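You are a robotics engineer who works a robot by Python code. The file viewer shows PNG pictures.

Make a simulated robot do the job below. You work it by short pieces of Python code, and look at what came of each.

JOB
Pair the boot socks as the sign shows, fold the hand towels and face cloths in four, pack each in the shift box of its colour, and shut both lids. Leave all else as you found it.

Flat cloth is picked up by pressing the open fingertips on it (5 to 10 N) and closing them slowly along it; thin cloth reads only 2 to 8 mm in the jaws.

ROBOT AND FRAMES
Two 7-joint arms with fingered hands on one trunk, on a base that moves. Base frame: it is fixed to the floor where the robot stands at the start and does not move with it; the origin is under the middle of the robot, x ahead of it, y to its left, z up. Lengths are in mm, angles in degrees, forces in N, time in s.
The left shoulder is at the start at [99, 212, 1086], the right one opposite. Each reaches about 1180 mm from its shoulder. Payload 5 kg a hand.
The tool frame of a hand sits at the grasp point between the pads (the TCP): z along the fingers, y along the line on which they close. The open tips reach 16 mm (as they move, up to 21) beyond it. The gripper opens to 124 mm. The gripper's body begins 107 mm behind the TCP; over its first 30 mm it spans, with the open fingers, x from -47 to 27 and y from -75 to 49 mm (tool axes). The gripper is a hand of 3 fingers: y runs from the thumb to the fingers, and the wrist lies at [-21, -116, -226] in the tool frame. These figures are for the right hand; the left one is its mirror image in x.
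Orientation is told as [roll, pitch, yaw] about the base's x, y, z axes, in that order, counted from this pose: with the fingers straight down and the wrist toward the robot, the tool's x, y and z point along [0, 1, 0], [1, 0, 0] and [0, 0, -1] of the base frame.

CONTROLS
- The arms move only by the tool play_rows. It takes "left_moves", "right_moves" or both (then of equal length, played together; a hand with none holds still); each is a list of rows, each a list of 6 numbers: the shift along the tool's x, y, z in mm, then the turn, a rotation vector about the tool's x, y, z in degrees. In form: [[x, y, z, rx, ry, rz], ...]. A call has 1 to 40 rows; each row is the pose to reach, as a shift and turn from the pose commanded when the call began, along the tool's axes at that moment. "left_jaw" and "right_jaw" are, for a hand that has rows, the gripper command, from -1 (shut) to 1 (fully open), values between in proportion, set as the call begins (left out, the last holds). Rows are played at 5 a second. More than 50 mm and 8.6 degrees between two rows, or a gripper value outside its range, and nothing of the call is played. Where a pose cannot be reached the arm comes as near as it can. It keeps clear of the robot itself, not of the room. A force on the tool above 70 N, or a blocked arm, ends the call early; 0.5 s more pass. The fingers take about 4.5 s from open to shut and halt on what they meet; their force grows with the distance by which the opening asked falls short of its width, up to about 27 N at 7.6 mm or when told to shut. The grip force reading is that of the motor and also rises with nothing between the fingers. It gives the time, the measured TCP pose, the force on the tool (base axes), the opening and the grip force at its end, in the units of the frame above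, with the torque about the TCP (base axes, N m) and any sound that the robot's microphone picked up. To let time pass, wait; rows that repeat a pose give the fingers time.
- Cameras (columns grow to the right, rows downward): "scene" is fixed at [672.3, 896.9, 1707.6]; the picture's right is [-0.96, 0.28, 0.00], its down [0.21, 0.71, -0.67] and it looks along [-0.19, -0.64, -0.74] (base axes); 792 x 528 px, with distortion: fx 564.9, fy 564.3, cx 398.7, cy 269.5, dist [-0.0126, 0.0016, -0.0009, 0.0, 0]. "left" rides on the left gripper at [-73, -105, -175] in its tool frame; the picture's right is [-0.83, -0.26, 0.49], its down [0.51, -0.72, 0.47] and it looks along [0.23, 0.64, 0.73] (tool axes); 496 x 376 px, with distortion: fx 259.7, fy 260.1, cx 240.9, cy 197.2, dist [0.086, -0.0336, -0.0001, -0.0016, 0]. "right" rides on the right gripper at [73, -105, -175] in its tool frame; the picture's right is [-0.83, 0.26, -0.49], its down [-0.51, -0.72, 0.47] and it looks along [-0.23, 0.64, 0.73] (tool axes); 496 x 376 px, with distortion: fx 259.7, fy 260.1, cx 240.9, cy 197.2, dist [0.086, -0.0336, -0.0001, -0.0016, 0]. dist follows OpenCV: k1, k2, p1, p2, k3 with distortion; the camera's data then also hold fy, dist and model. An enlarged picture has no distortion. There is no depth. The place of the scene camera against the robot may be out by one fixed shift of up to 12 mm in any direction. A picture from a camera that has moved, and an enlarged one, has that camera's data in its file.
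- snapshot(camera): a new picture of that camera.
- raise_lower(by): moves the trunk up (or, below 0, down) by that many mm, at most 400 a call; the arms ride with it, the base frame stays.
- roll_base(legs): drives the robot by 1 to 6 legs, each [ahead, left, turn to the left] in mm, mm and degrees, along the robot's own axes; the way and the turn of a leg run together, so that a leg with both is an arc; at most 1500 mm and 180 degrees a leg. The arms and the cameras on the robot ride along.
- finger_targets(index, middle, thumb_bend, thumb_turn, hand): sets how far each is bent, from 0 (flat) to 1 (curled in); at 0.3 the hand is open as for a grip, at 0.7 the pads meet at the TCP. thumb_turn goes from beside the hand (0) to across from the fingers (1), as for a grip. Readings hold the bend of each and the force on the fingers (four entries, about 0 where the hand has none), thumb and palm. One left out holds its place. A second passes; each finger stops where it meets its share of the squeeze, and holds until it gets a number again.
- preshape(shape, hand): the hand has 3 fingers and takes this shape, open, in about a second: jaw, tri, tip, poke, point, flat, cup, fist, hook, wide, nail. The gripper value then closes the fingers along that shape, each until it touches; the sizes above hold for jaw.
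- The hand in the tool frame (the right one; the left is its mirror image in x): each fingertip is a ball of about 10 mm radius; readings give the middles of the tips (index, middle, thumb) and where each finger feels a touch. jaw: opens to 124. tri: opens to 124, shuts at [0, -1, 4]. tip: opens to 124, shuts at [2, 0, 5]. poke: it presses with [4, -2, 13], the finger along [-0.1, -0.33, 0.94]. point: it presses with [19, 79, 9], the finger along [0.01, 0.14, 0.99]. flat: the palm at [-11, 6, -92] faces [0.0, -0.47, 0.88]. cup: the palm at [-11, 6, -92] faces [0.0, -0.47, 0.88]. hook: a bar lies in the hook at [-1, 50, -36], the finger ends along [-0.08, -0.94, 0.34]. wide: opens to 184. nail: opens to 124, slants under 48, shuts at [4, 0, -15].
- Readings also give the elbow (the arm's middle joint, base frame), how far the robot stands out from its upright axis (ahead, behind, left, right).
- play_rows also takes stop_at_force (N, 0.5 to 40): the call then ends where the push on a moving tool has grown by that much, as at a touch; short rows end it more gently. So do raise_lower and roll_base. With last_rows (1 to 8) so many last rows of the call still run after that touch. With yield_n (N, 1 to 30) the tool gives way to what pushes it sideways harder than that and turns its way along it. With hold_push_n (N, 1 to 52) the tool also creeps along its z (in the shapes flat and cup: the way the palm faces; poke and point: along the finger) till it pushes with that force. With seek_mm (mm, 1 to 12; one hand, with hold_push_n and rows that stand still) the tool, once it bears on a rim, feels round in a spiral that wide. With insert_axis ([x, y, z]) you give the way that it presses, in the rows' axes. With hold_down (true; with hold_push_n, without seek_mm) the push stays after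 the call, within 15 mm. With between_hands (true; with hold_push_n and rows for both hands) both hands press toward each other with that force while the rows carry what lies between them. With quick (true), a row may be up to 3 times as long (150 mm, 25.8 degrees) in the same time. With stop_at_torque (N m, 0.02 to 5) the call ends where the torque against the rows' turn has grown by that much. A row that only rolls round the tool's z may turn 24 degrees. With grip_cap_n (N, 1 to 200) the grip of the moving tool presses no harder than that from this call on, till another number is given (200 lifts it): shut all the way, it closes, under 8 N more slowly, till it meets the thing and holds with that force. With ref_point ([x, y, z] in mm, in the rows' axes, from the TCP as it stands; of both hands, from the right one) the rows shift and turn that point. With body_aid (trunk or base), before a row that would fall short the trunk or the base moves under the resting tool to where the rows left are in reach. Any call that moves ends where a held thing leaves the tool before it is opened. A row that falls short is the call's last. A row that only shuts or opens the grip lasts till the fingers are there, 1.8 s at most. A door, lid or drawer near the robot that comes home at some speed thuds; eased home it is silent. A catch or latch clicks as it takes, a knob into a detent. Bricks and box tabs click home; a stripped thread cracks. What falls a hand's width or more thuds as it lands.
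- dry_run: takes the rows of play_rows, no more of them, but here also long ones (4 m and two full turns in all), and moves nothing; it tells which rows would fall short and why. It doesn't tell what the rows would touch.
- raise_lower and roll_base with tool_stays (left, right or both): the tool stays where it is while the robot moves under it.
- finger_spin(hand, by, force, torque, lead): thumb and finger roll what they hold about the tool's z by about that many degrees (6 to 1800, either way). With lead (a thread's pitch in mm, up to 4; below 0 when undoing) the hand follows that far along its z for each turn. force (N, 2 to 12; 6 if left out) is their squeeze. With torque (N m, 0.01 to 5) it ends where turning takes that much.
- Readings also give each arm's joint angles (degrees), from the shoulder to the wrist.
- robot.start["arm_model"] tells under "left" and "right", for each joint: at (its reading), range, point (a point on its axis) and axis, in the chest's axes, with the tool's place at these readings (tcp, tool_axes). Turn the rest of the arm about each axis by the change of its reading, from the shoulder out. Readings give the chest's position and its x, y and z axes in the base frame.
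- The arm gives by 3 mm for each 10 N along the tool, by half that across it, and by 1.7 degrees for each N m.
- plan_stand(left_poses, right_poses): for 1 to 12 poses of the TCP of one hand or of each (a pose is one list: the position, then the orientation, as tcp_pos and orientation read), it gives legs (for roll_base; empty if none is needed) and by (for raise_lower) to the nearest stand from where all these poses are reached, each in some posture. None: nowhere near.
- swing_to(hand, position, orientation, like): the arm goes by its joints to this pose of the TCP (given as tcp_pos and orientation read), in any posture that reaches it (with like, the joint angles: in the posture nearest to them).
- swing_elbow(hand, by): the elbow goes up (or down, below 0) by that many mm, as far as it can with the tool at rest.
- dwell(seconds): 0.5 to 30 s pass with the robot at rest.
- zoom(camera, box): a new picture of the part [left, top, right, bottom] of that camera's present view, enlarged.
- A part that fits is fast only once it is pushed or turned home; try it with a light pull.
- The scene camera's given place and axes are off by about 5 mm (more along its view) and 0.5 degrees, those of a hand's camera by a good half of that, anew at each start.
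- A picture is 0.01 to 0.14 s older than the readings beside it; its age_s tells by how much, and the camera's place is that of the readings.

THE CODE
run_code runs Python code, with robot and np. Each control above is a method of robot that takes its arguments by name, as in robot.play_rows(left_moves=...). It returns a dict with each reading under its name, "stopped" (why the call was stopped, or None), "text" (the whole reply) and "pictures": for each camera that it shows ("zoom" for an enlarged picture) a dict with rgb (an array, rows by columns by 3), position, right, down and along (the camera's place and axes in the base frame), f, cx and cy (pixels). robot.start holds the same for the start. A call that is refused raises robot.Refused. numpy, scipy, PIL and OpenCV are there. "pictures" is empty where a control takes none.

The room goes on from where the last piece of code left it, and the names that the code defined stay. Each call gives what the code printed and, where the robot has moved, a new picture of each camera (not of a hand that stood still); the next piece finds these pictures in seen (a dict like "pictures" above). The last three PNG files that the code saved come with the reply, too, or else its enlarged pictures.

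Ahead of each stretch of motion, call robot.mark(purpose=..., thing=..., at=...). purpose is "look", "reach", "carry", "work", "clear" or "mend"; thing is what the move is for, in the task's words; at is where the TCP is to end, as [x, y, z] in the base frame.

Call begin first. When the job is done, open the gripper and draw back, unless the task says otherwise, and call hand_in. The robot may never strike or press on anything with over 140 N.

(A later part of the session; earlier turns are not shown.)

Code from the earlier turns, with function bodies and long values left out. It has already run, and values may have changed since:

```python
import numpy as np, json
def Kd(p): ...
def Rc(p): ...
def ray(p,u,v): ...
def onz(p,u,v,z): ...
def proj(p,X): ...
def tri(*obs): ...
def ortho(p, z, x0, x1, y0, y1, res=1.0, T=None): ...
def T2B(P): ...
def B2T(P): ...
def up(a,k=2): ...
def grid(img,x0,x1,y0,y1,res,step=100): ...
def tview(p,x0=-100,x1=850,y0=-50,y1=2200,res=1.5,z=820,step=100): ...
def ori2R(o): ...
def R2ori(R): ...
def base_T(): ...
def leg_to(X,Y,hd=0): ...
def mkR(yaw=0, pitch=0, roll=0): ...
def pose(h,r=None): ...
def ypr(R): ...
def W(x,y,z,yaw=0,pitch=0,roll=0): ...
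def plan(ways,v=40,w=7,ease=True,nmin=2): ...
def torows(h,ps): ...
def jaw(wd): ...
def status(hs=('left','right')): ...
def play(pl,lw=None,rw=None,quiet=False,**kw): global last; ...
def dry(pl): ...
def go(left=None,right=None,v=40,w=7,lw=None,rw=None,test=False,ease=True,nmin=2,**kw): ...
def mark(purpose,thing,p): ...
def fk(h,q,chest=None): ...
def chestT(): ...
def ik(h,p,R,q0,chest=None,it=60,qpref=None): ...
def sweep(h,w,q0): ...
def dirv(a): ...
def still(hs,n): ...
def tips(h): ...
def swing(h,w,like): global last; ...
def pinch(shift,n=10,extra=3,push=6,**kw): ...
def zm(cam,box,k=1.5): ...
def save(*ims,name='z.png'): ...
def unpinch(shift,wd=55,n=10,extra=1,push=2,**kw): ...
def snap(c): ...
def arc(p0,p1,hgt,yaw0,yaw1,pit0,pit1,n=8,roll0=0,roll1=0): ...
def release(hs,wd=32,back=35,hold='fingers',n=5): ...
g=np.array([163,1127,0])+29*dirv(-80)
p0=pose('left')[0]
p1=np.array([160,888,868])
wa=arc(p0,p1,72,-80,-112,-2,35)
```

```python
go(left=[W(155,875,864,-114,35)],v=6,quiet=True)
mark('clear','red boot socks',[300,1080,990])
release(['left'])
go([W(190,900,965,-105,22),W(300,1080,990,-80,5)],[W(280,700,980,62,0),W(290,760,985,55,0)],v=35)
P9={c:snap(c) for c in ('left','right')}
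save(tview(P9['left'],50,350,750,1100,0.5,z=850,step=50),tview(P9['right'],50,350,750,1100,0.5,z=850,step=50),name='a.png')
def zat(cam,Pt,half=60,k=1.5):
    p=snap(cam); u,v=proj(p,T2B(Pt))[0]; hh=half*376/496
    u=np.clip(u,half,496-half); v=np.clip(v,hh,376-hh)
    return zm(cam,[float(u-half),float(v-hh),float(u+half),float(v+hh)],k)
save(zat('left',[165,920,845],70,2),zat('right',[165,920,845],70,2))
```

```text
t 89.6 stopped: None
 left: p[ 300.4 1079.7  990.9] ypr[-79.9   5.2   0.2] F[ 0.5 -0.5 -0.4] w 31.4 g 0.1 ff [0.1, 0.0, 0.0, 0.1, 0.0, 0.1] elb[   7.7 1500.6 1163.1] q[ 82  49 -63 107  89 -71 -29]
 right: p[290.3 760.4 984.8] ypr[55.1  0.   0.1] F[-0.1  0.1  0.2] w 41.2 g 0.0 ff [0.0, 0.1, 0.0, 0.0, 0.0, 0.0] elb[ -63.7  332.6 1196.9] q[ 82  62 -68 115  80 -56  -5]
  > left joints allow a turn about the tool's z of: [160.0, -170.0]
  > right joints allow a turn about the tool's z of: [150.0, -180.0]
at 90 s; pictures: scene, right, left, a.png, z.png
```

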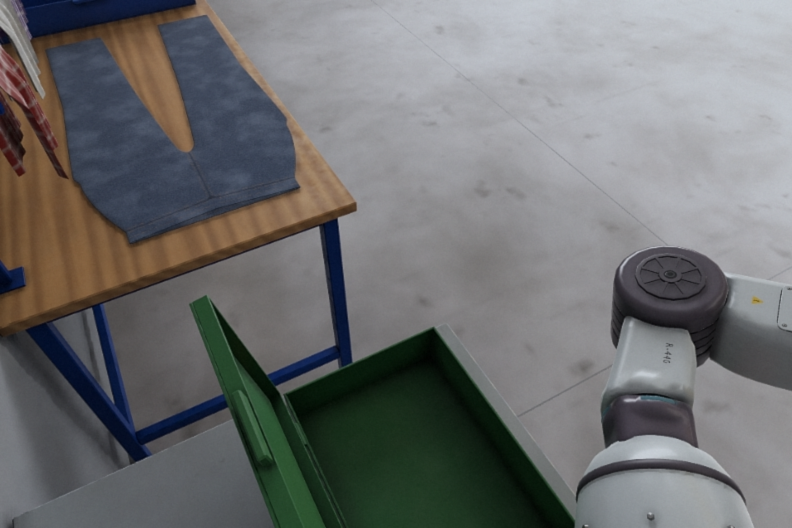

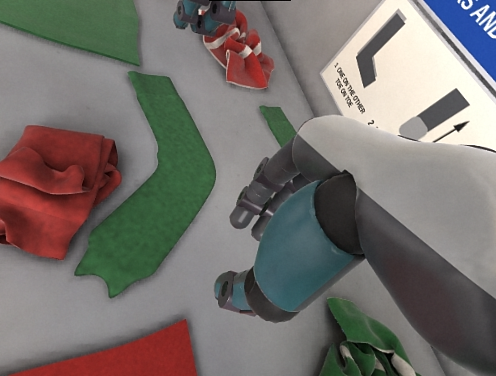

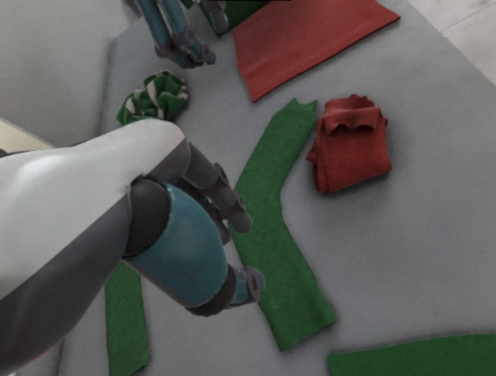

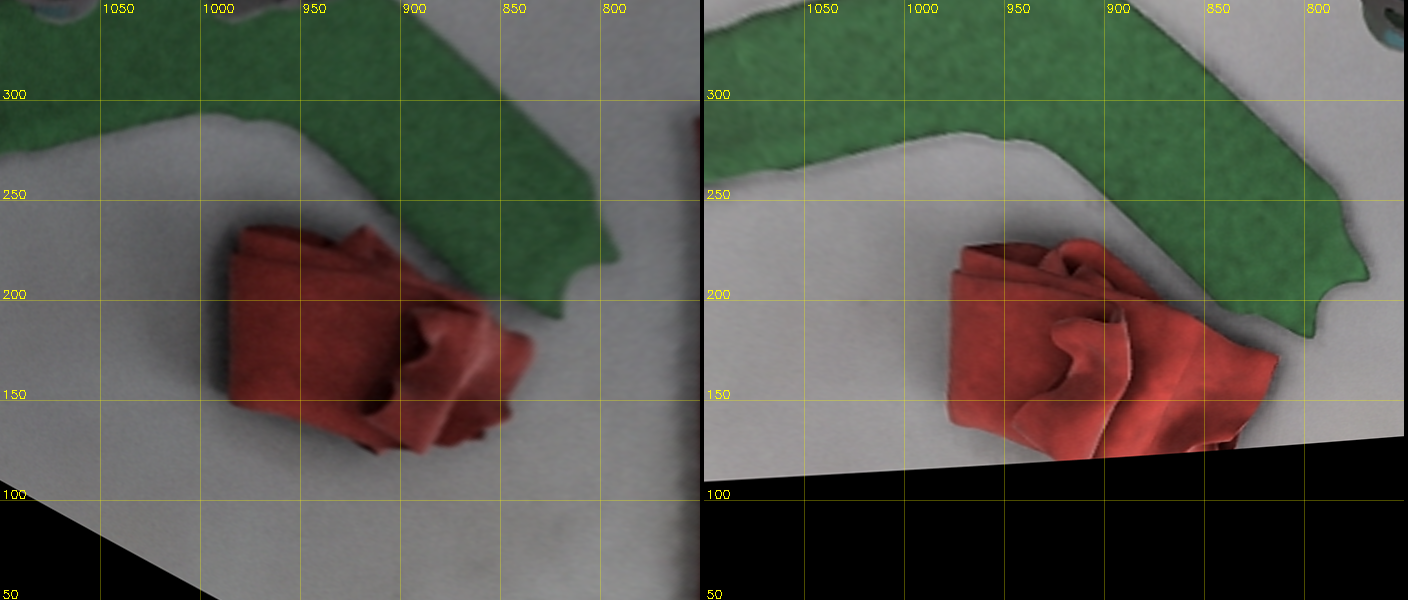

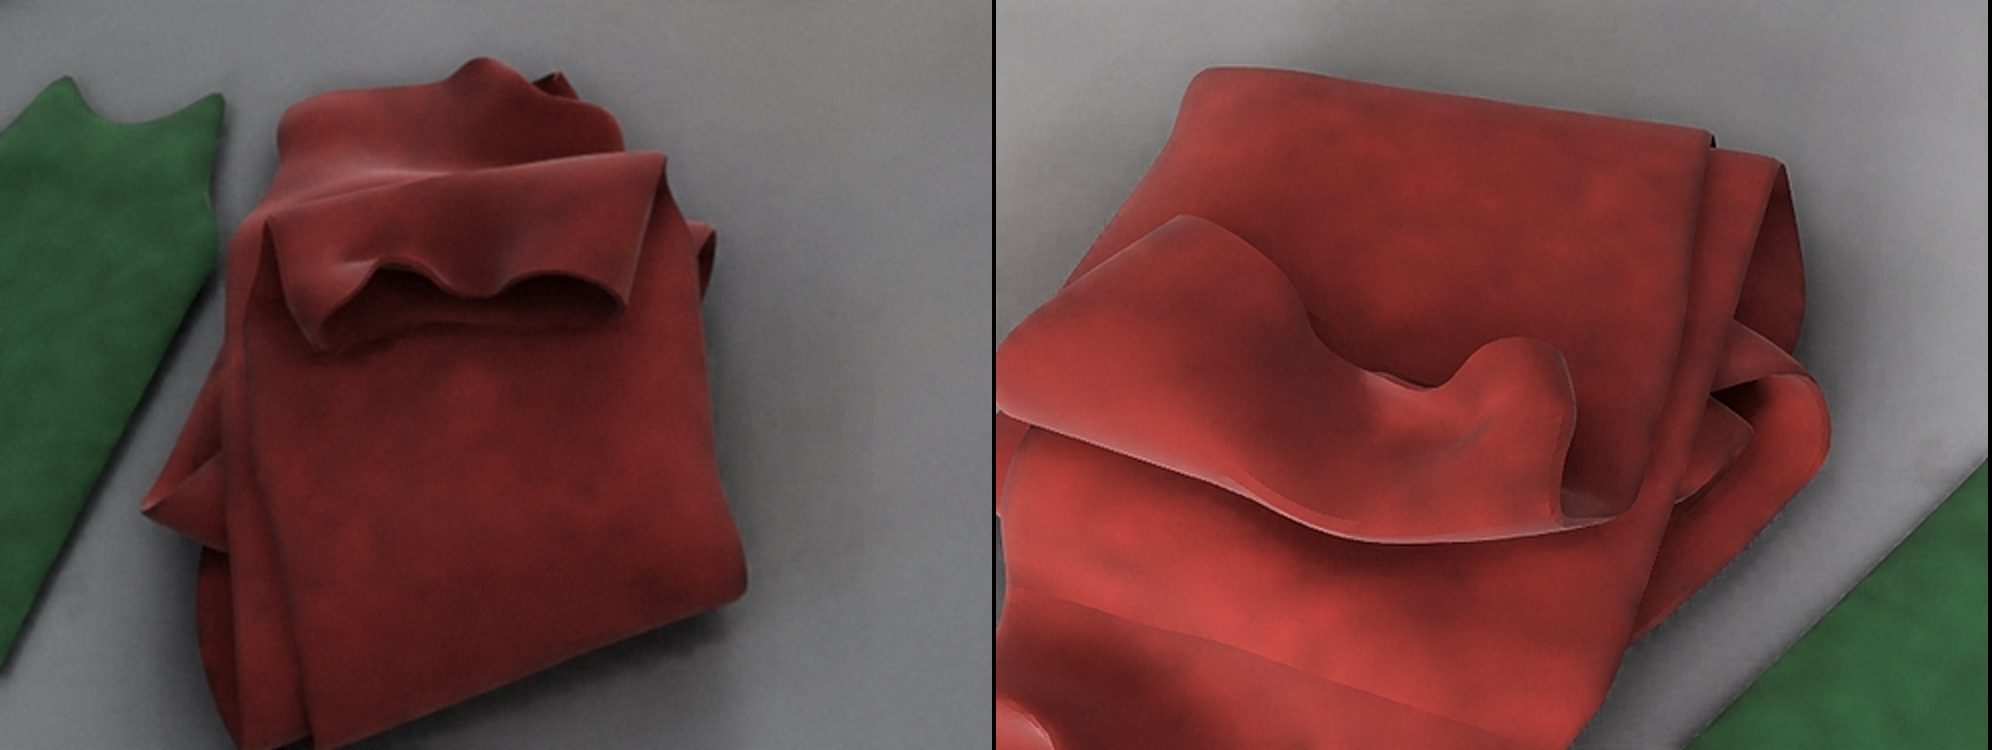

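```python
g=np.array([173,930,0])
mark('reach','red sock bundle',[*g[:2],845])
go(left=[W(205,960,930,-98,0),W(g[0]+2,g[1]+3,885,-104,-1),W(*g[:2],848,-105,-1)],v=25,lw=64,quiet=True)
play(still(['left'],5),hold_push_n=6)
mark('work','pinch the red sock bundle',[*g[:2],842])
pinch({'left':0},n=9,extra=4,grip_cap_n=12)
print(tips('left'))
save(zm('left',[160,170,360,340]),zat('right',[165,920,845],70))
```

```text
t 94.2 stopped: None
 left: p[173.4 929.1 848.7] ypr[-105.2   -1.5    0. ] F[ 0.6 -0.3  5.8] w 63.7 g 0.1 ff [0.0, 0.0, 0.1, 0.1, 0.0, 0.1] elb[  16.  1431.1 1067.1] q[ 71  38 -72 110  86 -64 -45]
  > left_mean force: [0.48, -0.36, 5.03]
  > right_mean force: [-0.21, 0.03, 0.26]
  > left joints allow a turn about the tool's z of: [160.0, -130.0]
t 97.2 stopped: None
 left: p[172.6 928.9 849.5] ypr[-105.2   -1.4    0. ] F[-1.  -2.6  6.7] w 12.5 g 11.3 ff [0.1, 0.0, 0.1, 0.0, 0.1, 0.1] elb[  16.9 1431.1 1066.9] q[ 71  38 -72 110  86 -64 -45]
  > left_mean force: [0.11, -2.63, 6.29]
  > right_mean force: [-0.1, 0.12, 0.24]
  > left joints allow a turn about the tool's z of: [160.0, -130.0]
[[161.9 919.1 845.3]
 [182.9 908.4 845.8]
 [177.4 946.9 845.3]]
at 98 s; pictures: scene, left, z.png
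```

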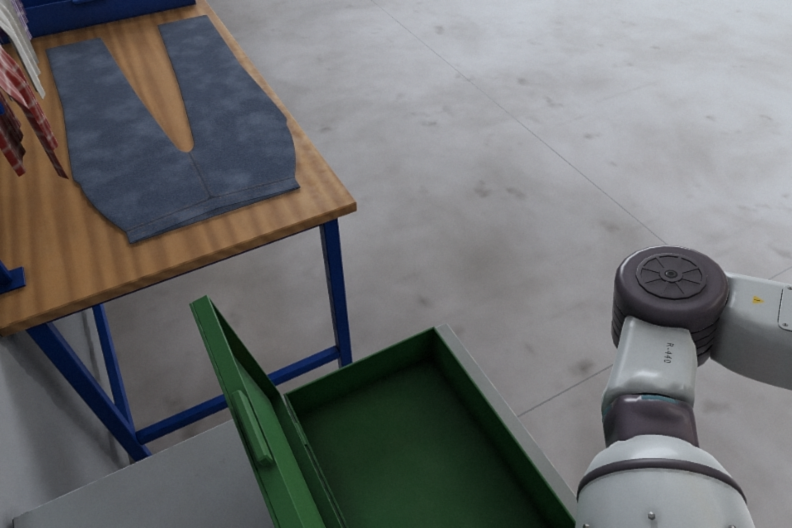

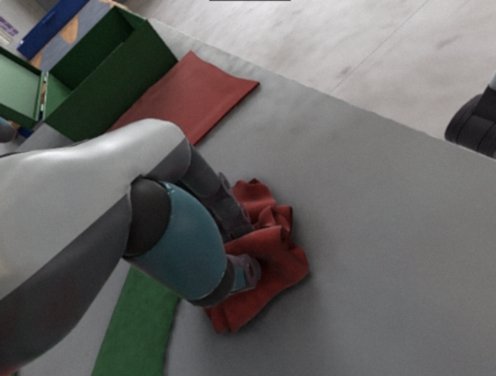

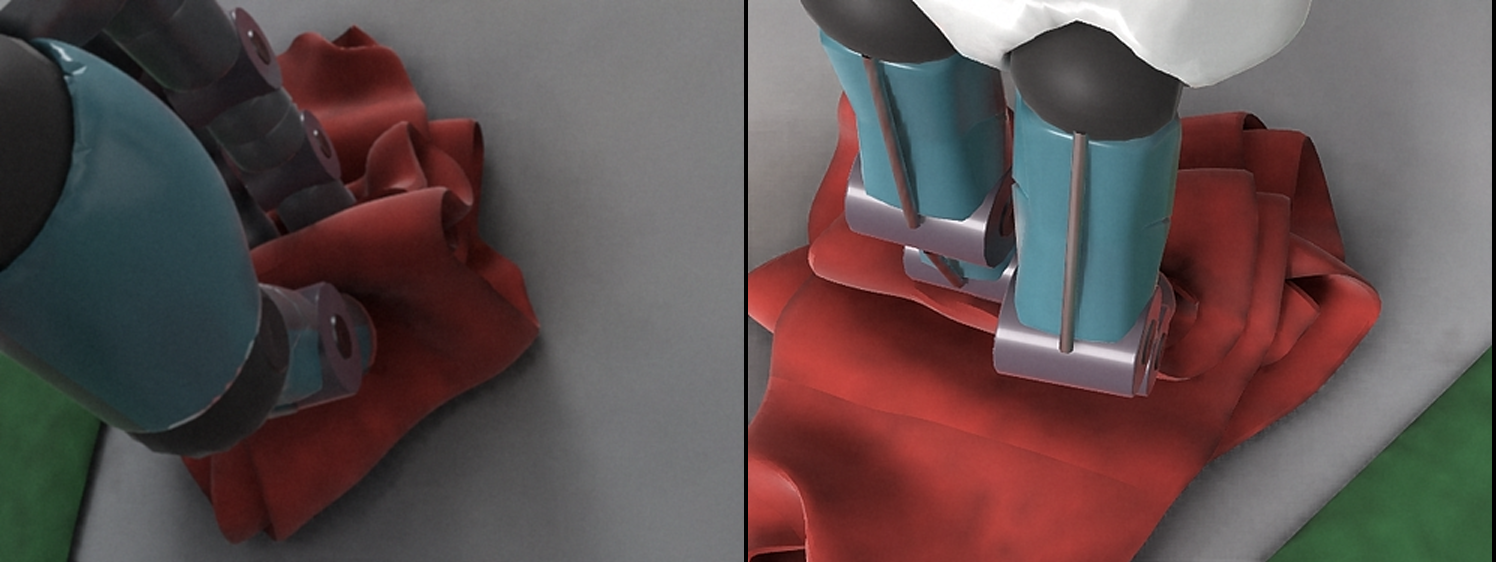

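```python
p0=pose('left')[0]
mark('carry','red sock bundle to the red box',[140,1580,850])
go(left=[W(p0[0],p0[1]+3,895,-105,-1)],v=12)
save(zm('left',[160,170,360,340]),zat('right',[165,920,865],80))
```

```text
t 99.6 stopped: None
 left: p[173.5 932.7 893.1] ypr[-104.7   -0.7    0.1] F[ 0.5 -0.7 -0.4] w 12.2 g 12.6 ff [0.0, 0.0, 0.0, 0.0, 0.1, 0.0] elb[  24.2 1436.5 1084.9] q[ 74  39 -70 113  87 -67 -41]
  > left joints allow a turn about the tool's z of: [160.0, -120.0]
at 100 s; pictures: scene, left, z.png
```

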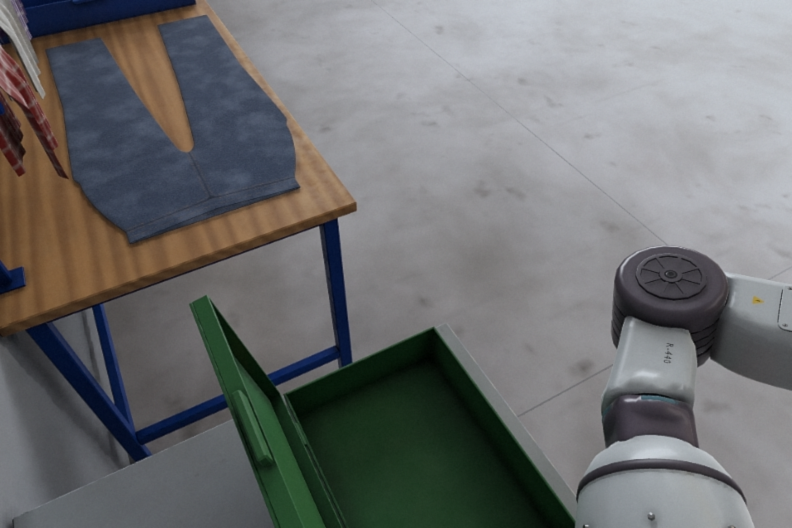

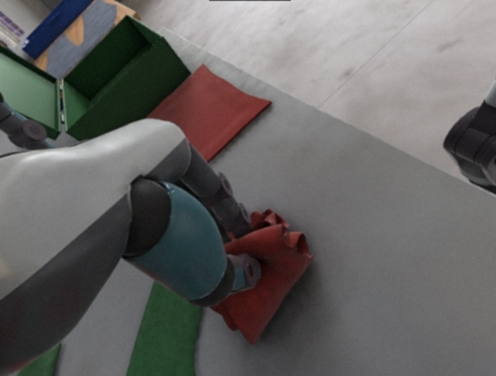

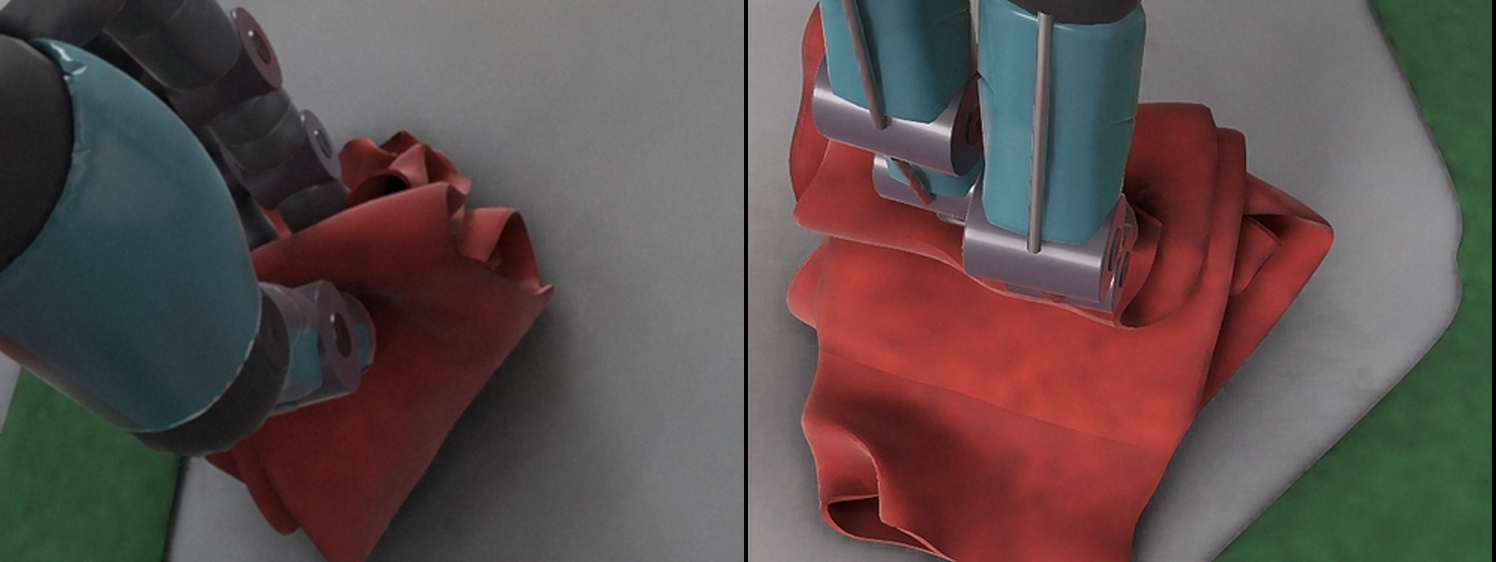

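```python
go(left=[W(p0[0],p0[1]+10,925,-103,-1),W(p0[0],p0[1]+50,950,-100,0)],v=15)
save(zm('left',[160,170,360,340]),zat('right',[170,970,905],90))
```

```text
t 101.5 stopped: None
 left: p[172.6 978.9 949.4] ypr[-100.5   -0.1   -0.3] F[ 0.3 -0.7 -0.5] w 12.2 g 11.8 ff [0.1, 0.0, 0.0, 0.1, 0.0, 0.1] elb[   8.5 1476.9 1119.1] q[ 76  45 -67 118  90 -68 -37]
  > left joints allow a turn about the tool's z of: [160.0, -170.0]
at 102 s; pictures: scene, left, z.png
```

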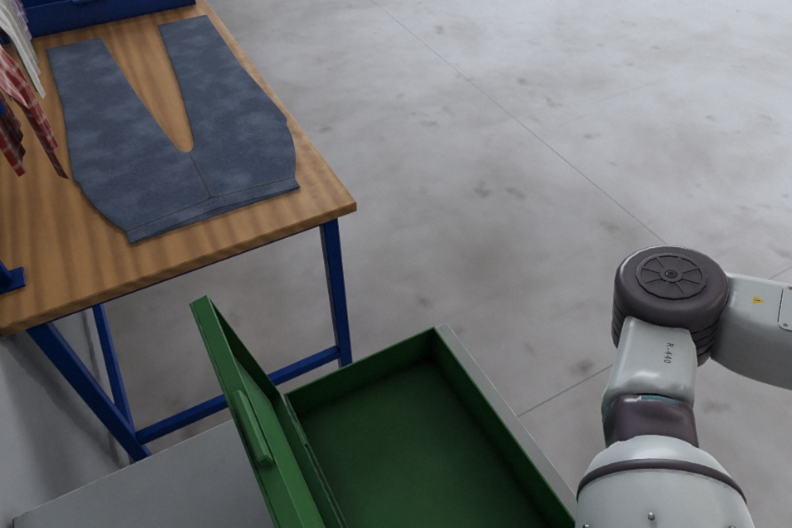

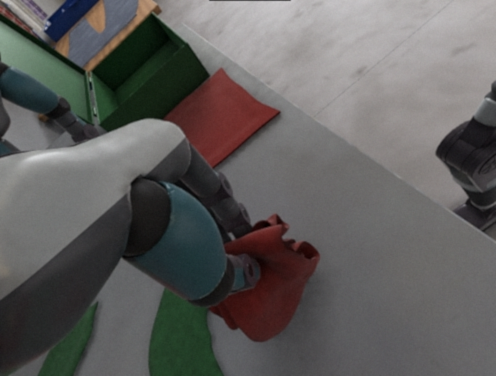

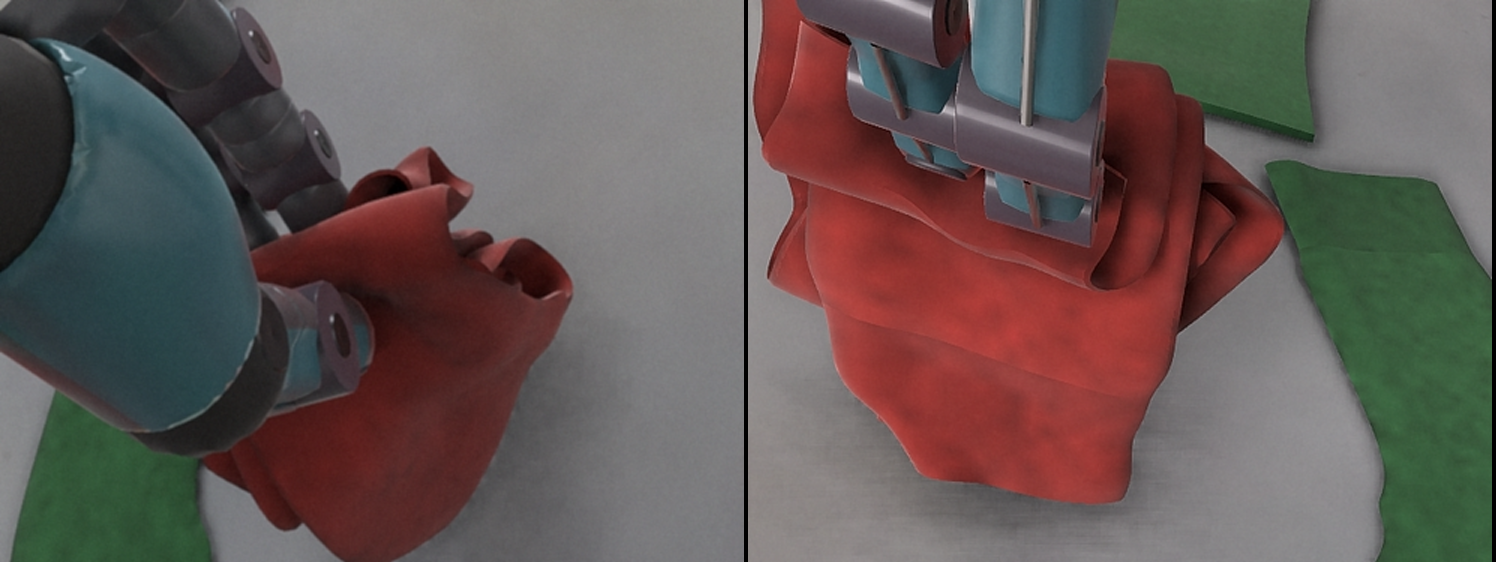

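```python
wl=[W(195,1150,1010,-90),W(195,1400,1030,-75),W(165,1575,1015,-75)]
r=go(left=wl+[W(155,1575,860,-75)],test=True)
go(left=wl,v=36)
p=snap('left')
save(tview(p,-50,450,1300,1900,0.8,z=915,step=50),tview(p,-50,450,1300,1900,0.8,z=824,step=50),name='a.png')
```

```text
dry 21 rows: every row is in reach
left fingertips at the last pose, as now bent (base frame): [[208.0, 1849.0, 856.0], [231.0, 1856.0, 857.0], [203.0, 1879.0, 858.0]]
t 107.5 stopped: None
 left: p[ 161.3 1575.  1016.5] ypr[-74.5   0.1   0.2] F[ 0.3 -0.5 -0.6] w 12.2 g 11.8 ff [0.1, 0.0, 0.0, 0.0, 0.0, 0.0] elb[-282.3 1639.3 1320. ] q[ 64  93 -54  91 130 -74 -86]
  > left joints allow a turn about the tool's z of: [110.0, -60.0]
at 108 s; pictures: scene, left, a.png
```

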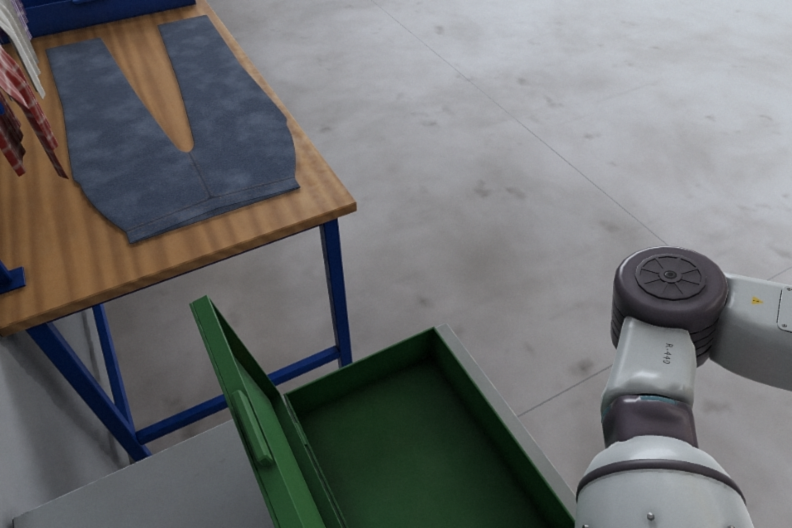

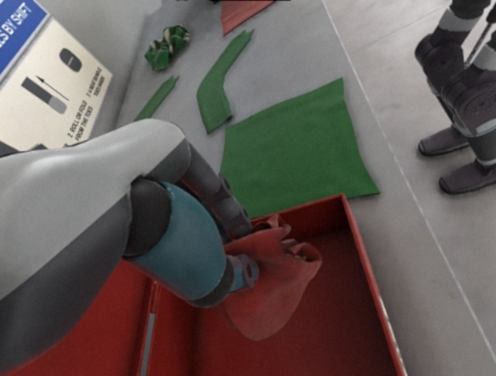

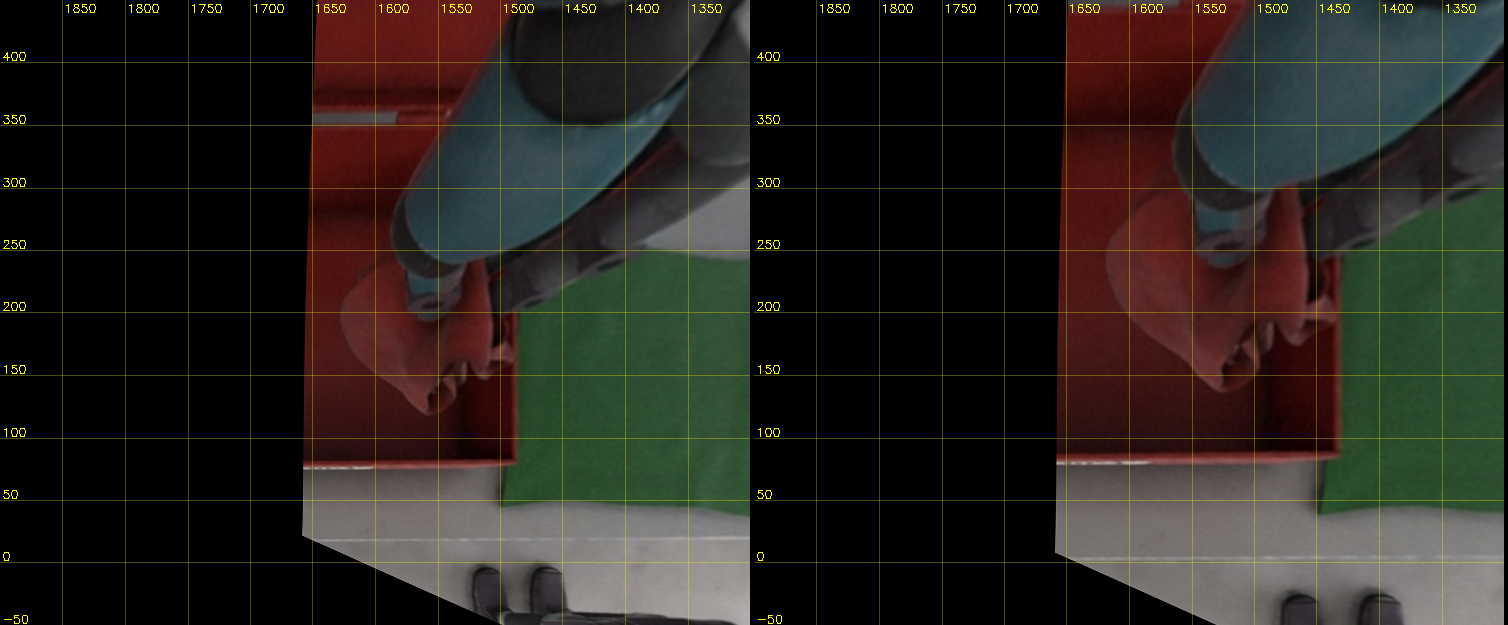

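```python
go(left=[W(156,1577,920,-76),W(152,1577,857,-78)],v=24)
mark('clear','red sock bundle in the red box',[200,1560,1010])
p0,R_=pose('left')
play({'left':[(p0,R_)]*2+[(p0+[0,0,z],R_) for z in (1,2,4,8,14,24)]},lw=46,quiet=True,grip_cap_n=200)
go(left=[W(156,1580,940,-77),W(215,1600,1010,-75)],v=30)
save(zat('left',[150,1570,850],80,2))
```

```text
t 110.9 stopped: None
 left: p[ 151.9 1577.3  858.1] ypr[-78.1   0.1   0.1] F[-0.9 -0.5  3.8] w 12.2 g 12.6 ff [0.0, 0.0, 0.0, 0.0, 0.0, 0.0] elb[-249.3 1635.3 1268.2] q[ 56  86 -60  84 130 -65 -99]
  > left joints allow a turn about the tool's z of: [100.0, -60.0]
t 116.1 stopped: None
 left: p[ 215.2 1600.4 1009.7] ypr[-75.2  -0.6  -0.1] F[ 0.3 -0.4 -0.3] w 44.6 g 0.1 ff [0.0, 0.0, 0.0, 0.1, 0.0, 0.0] elb[-227.4 1632.4 1268. ] q[ 65  84 -48  79 124 -82 -86]
  > left joints allow a turn about the tool's z of: [100.0, -190.0]
at 116 s; pictures: scene, left, z.png
```

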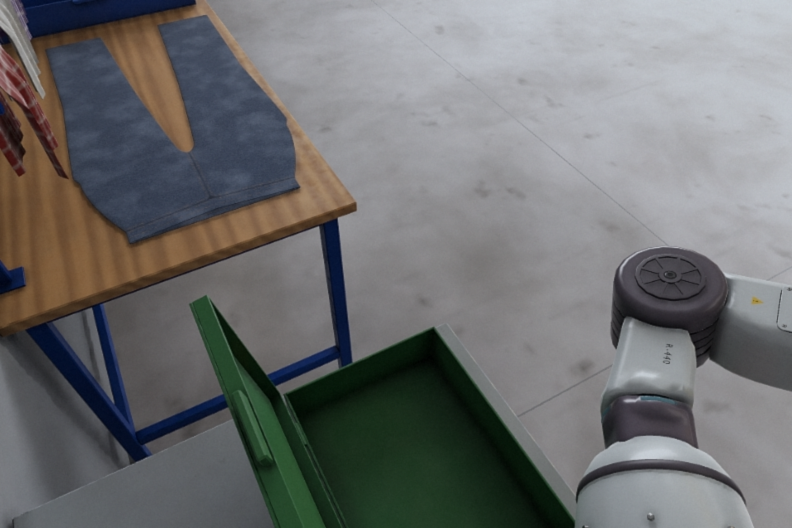

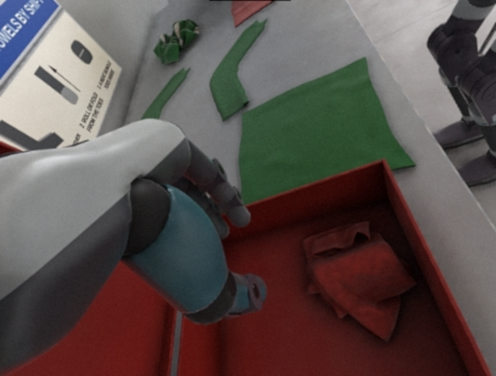

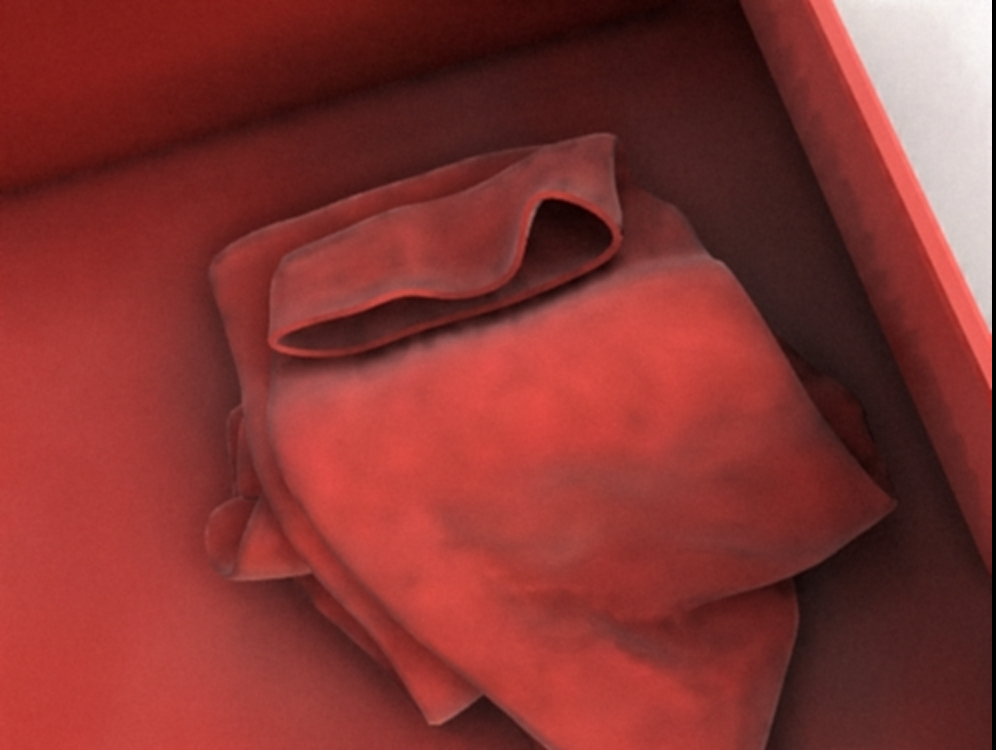

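```python
Lw=[W(205,1420,1020,-55),W(330,1220,1010,-20),W(575,1122,960,8)]
Rw=[W(320,765,985,40),W(390,780,980,10),W(485,800,960,-30)]
r=go(Lw+[W(592,1122,840,10)],Rw+[W(497,803,840,-35)],test=True)
if 'every row' in r['text']:
    mark('reach','rear green boot sock',[592,1122,840])
    go(Lw,Rw,lw=40,rw=38)
    P10={c:snap(c) for c in ('left','right')}
    save(tview(P10['left'],350,750,700,1250,0.6,z=828,step=50),tview(P10['right'],350,750,700,1250,0.6,z=828,step=50),name='a.png')
```

```text
dry 23 rows: every row is in reach
left fingertips at the last pose, as now bent (base frame): [[772.0, 1522.0, 832.0], [762.0, 1545.0, 832.0], [708.0, 1505.0, 834.0]]
right fingertips at the last pose, as now bent (base frame): [[745.0, 1180.0, 835.0], [736.0, 1157.0, 835.0], [686.0, 1195.0, 837.0]]
t 120.5 stopped: None
 left: p[ 575.7 1122.3  957.3] ypr[8.1 0.1 0.2] F[-0.1  0.  -0.2] w 40.3 g 0.1 ff [0.0, 0.0, 0.0, 0.1, 0.0, 0.0] elb[  93.8 1370.1 1126.1] q[ 83  30 -59  76  36 -74  48]
 right: p[484.3 799.  960.6] ypr[-30.2   0.    0. ] F[-0.1 -0.2 -0.4] w 38.9 g 0.1 ff [0.0, 0.0, 0.1, 0.1, 0.0, 0.1] elb[  86.8  505.  1136.9] q[ 85  33 -68  92  32 -93  80]
  > left joints allow a turn about the tool's z of: [100.0, -100.0]
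  > right joints allow a turn about the tool's z of: [110.0, -220.0]
at 121 s; pictures: scene, right, left, a.png
```

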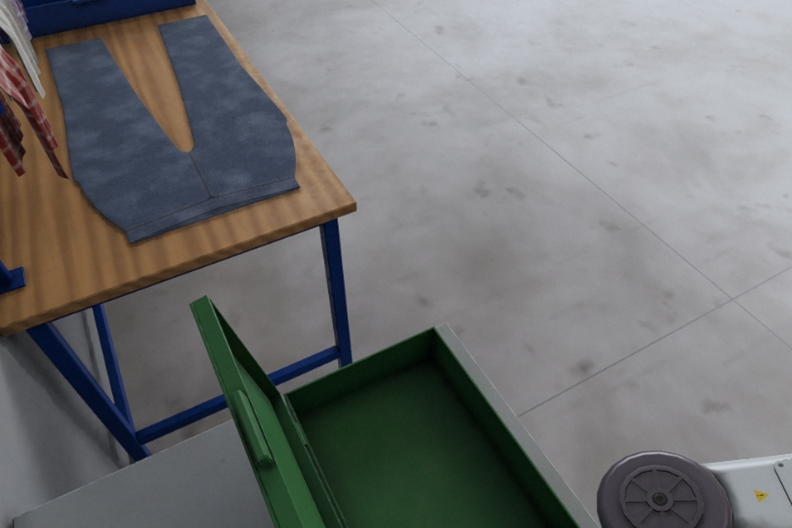

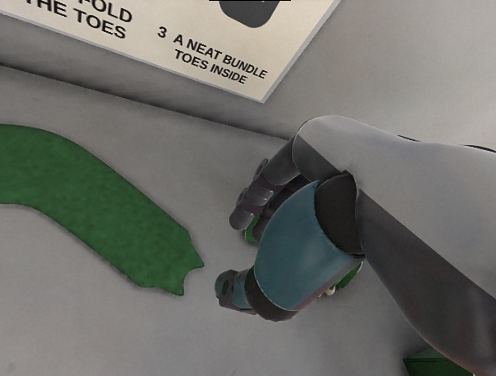

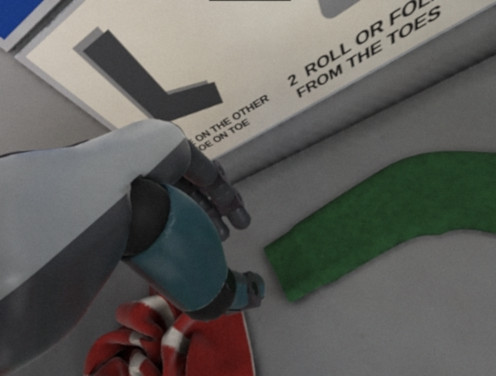

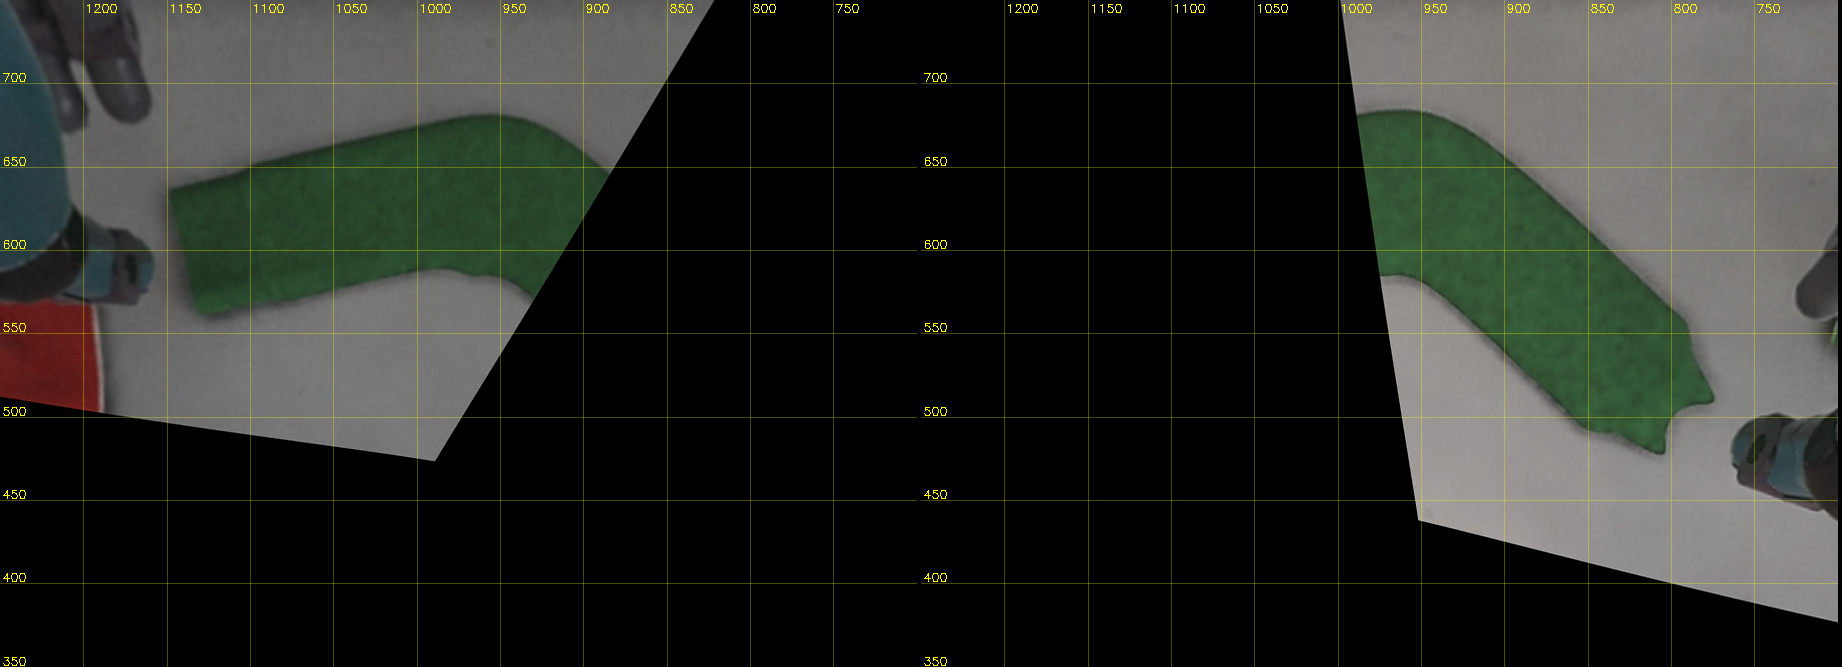

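```python
gl=np.array([603,1116,0]); gr=np.array([523,818,0])
go([W(600,1116,880,11,-1),W(*gl[:2],840,12,-1.5)],[W(518,816,880,-38,-1),W(*gr[:2],841,-40,-1.5)],v=28,quiet=True)
play(still(['left','right'],5),hold_push_n=6)
mark('work','pinch up the rear green boot sock',[*gl[:2],838])
pinch({'left':0,'right':0},n=7,extra=3)
save(zm('left',[180,190,340,320]),zm('right',[150,190,310,320]))
```

```text
t 124.0 stopped: None
 left: p[ 602.5 1116.5  834.8] ypr[12.1 -1.3  0. ] F[-0.5 -0.8  7.4] w 40.3 g 0.1 ff [0.1, 0.1, 0.0, 0.1, 1.2, 0.0] elb[  93.6 1323.9 1081.9] q[ 78  24 -61  64  28 -63  52]
 right: p[522.7 818.1 839.5] ypr[-40.1  -1.4   0.2] F[-0.  -0.1  7.3] w 37.3 g 0.0 ff [0.0, 0.0, 0.0, 0.1, 2.5, 0.0] elb[  97.7  573.5 1088. ] q[ 80  24 -71  76  24 -88  89]
  > left_mean force: [-0.29, -0.46, 3.95]
  > left_touch: [-, -, [-5.3, -35.5, 15.7]]
  > right_mean force: [-0.24, -0.32, 5.15]
  > right_touch: [-, -, [4.7, -33.4, 17.1]]
  > left joints allow a turn about the tool's z of: [80.0, -70.0]
  > right joints allow a turn about the tool's z of: [80.0, -150.0]
t 126.5 stopped: None
 left: p[ 601.9 1116.7  834.9] ypr[12.1 -1.6 -0. ] F[-0.6 -0.6  4.2] w 0.0 g 27.0 ff [0.0, 0.0, 0.0, 0.1, 0.0, 0.0] elb[  91.9 1325.3 1081. ] q[ 78  24 -61  64  28 -63  52]
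 right: p[523.1 818.3 839.2] ypr[-39.9  -1.6   0.1] F[-0.2  1.3  4.6] w 0.0 g 27.0 ff [0.0, 0.0, 0.0, 0.0, 1.5, 0.0] elb[  97.8  573.5 1087.1] q[ 80  24 -71  76  23 -88  89]
  > left_mean force: [-0.82, -0.66, 5.78]
  > right_mean force: [-0.33, -0.17, 5.91]
  > right_touch: [-, -, [4.1, -14.8, 16.1]]
  > left joints allow a turn about the tool's z of: [80.0, -70.0]
  > right joints allow a turn about the tool's z of: [80.0, -150.0]
at 127 s; pictures: scene, right, left, z.png
```

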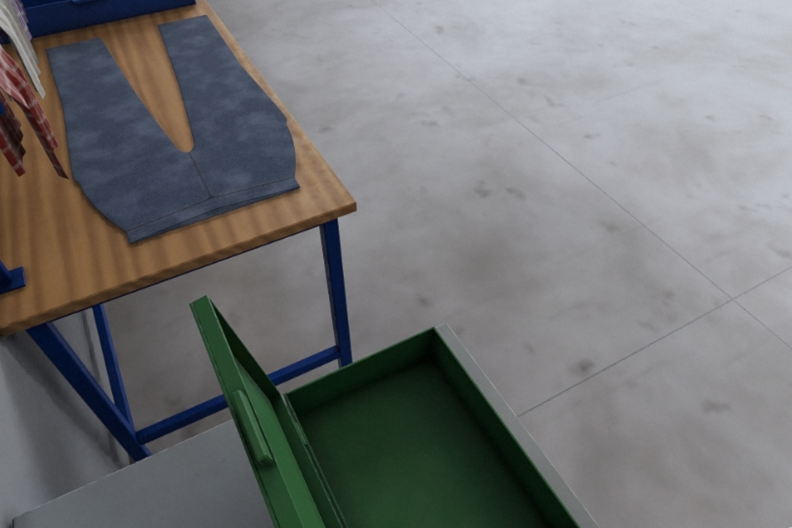

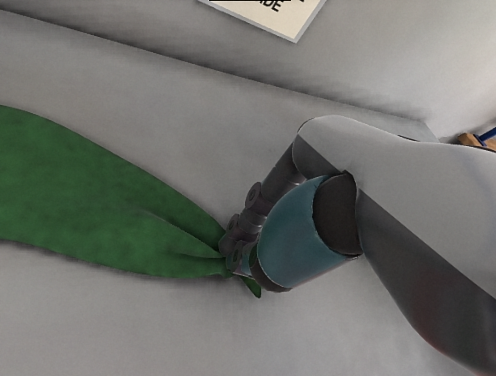

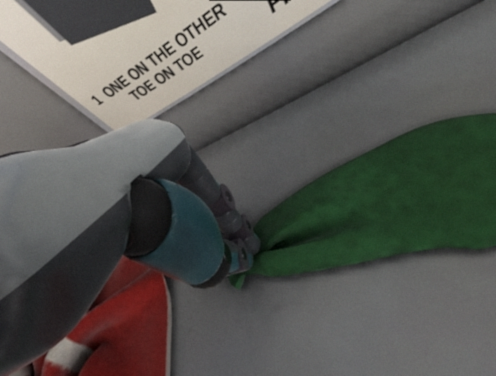

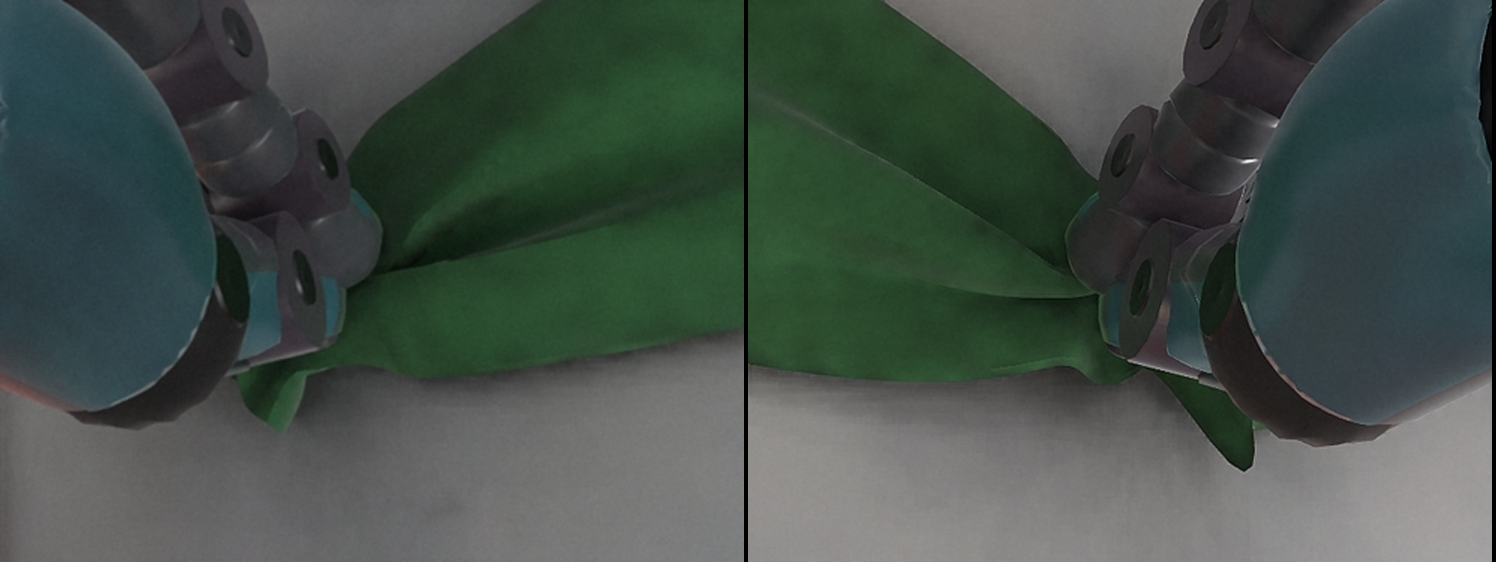

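```python
a,b=pose('left')[0],pose('right')[0]
def two(dx,z,dz=0): return W(a[0]+dx,a[1],z,12,-1),W(b[0]+dx,b[1],z+dz,-40,-1)
seq=[two(-12,885,3),two(-70,935,3),two(-170,945,3),two(-222,922,3),two(-262,880,3),two(-287,843,3)]
Lw=[s[0] for s in seq];Rw=[s[1] for s in seq]
r=go(Lw,Rw,test=True)
mark('carry','green boot sock onto the other green sock',Lw[-1][0])
go(Lw,Rw,v=21)
P11={c:snap(c) for c in ('left','right')}
save(tview(P11['left'],100,450,700,1250,0.6,z=829,step=50),tview(P11['right'],100,450,700,1250,0.6,z=829,step=50),name='a.png')
```

```text
dry 12 rows: every row is in reach
left fingertips at the last pose, as now bent (base frame): [[476.0, 1446.0, 835.0], [463.0, 1468.0, 837.0], [464.0, 1453.0, 837.0]]
right fingertips at the last pose, as now bent (base frame): [[461.0, 1149.0, 839.0], [449.0, 1126.0, 839.0], [449.0, 1144.0, 839.0]]
t 132.0 stopped: None
 left: p[ 316.  1117.9  840.1] ypr[11.7 -0.9 -0. ] F[-0.1 -0.1 -0.1] w 0.0 g 26.9 ff [0.1, 0.0, 0.0, 0.1, 0.0, 0.0] elb[ -51.5 1483.  1050. ] q[ 62  46 -62 116  21 -82  73]
 right: p[236.4 817.9 842.9] ypr[-40.1  -1.    0.1] F[ 0.3 -0.3  0.2] w 0.0 g 26.8 ff [0.0, 0.0, 0.0, 0.1, 0.1, 0.1] elb[  -5.7  457.1 1045.9] q[  67   40  -74  122   19 -110  108]
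  > left joints allow a turn about the tool's z of: [240.0, -90.0]
  > right joints allow a turn about the tool's z of: [50.0, -290.0]
at 132 s; pictures: scene, right, left, a.png
```

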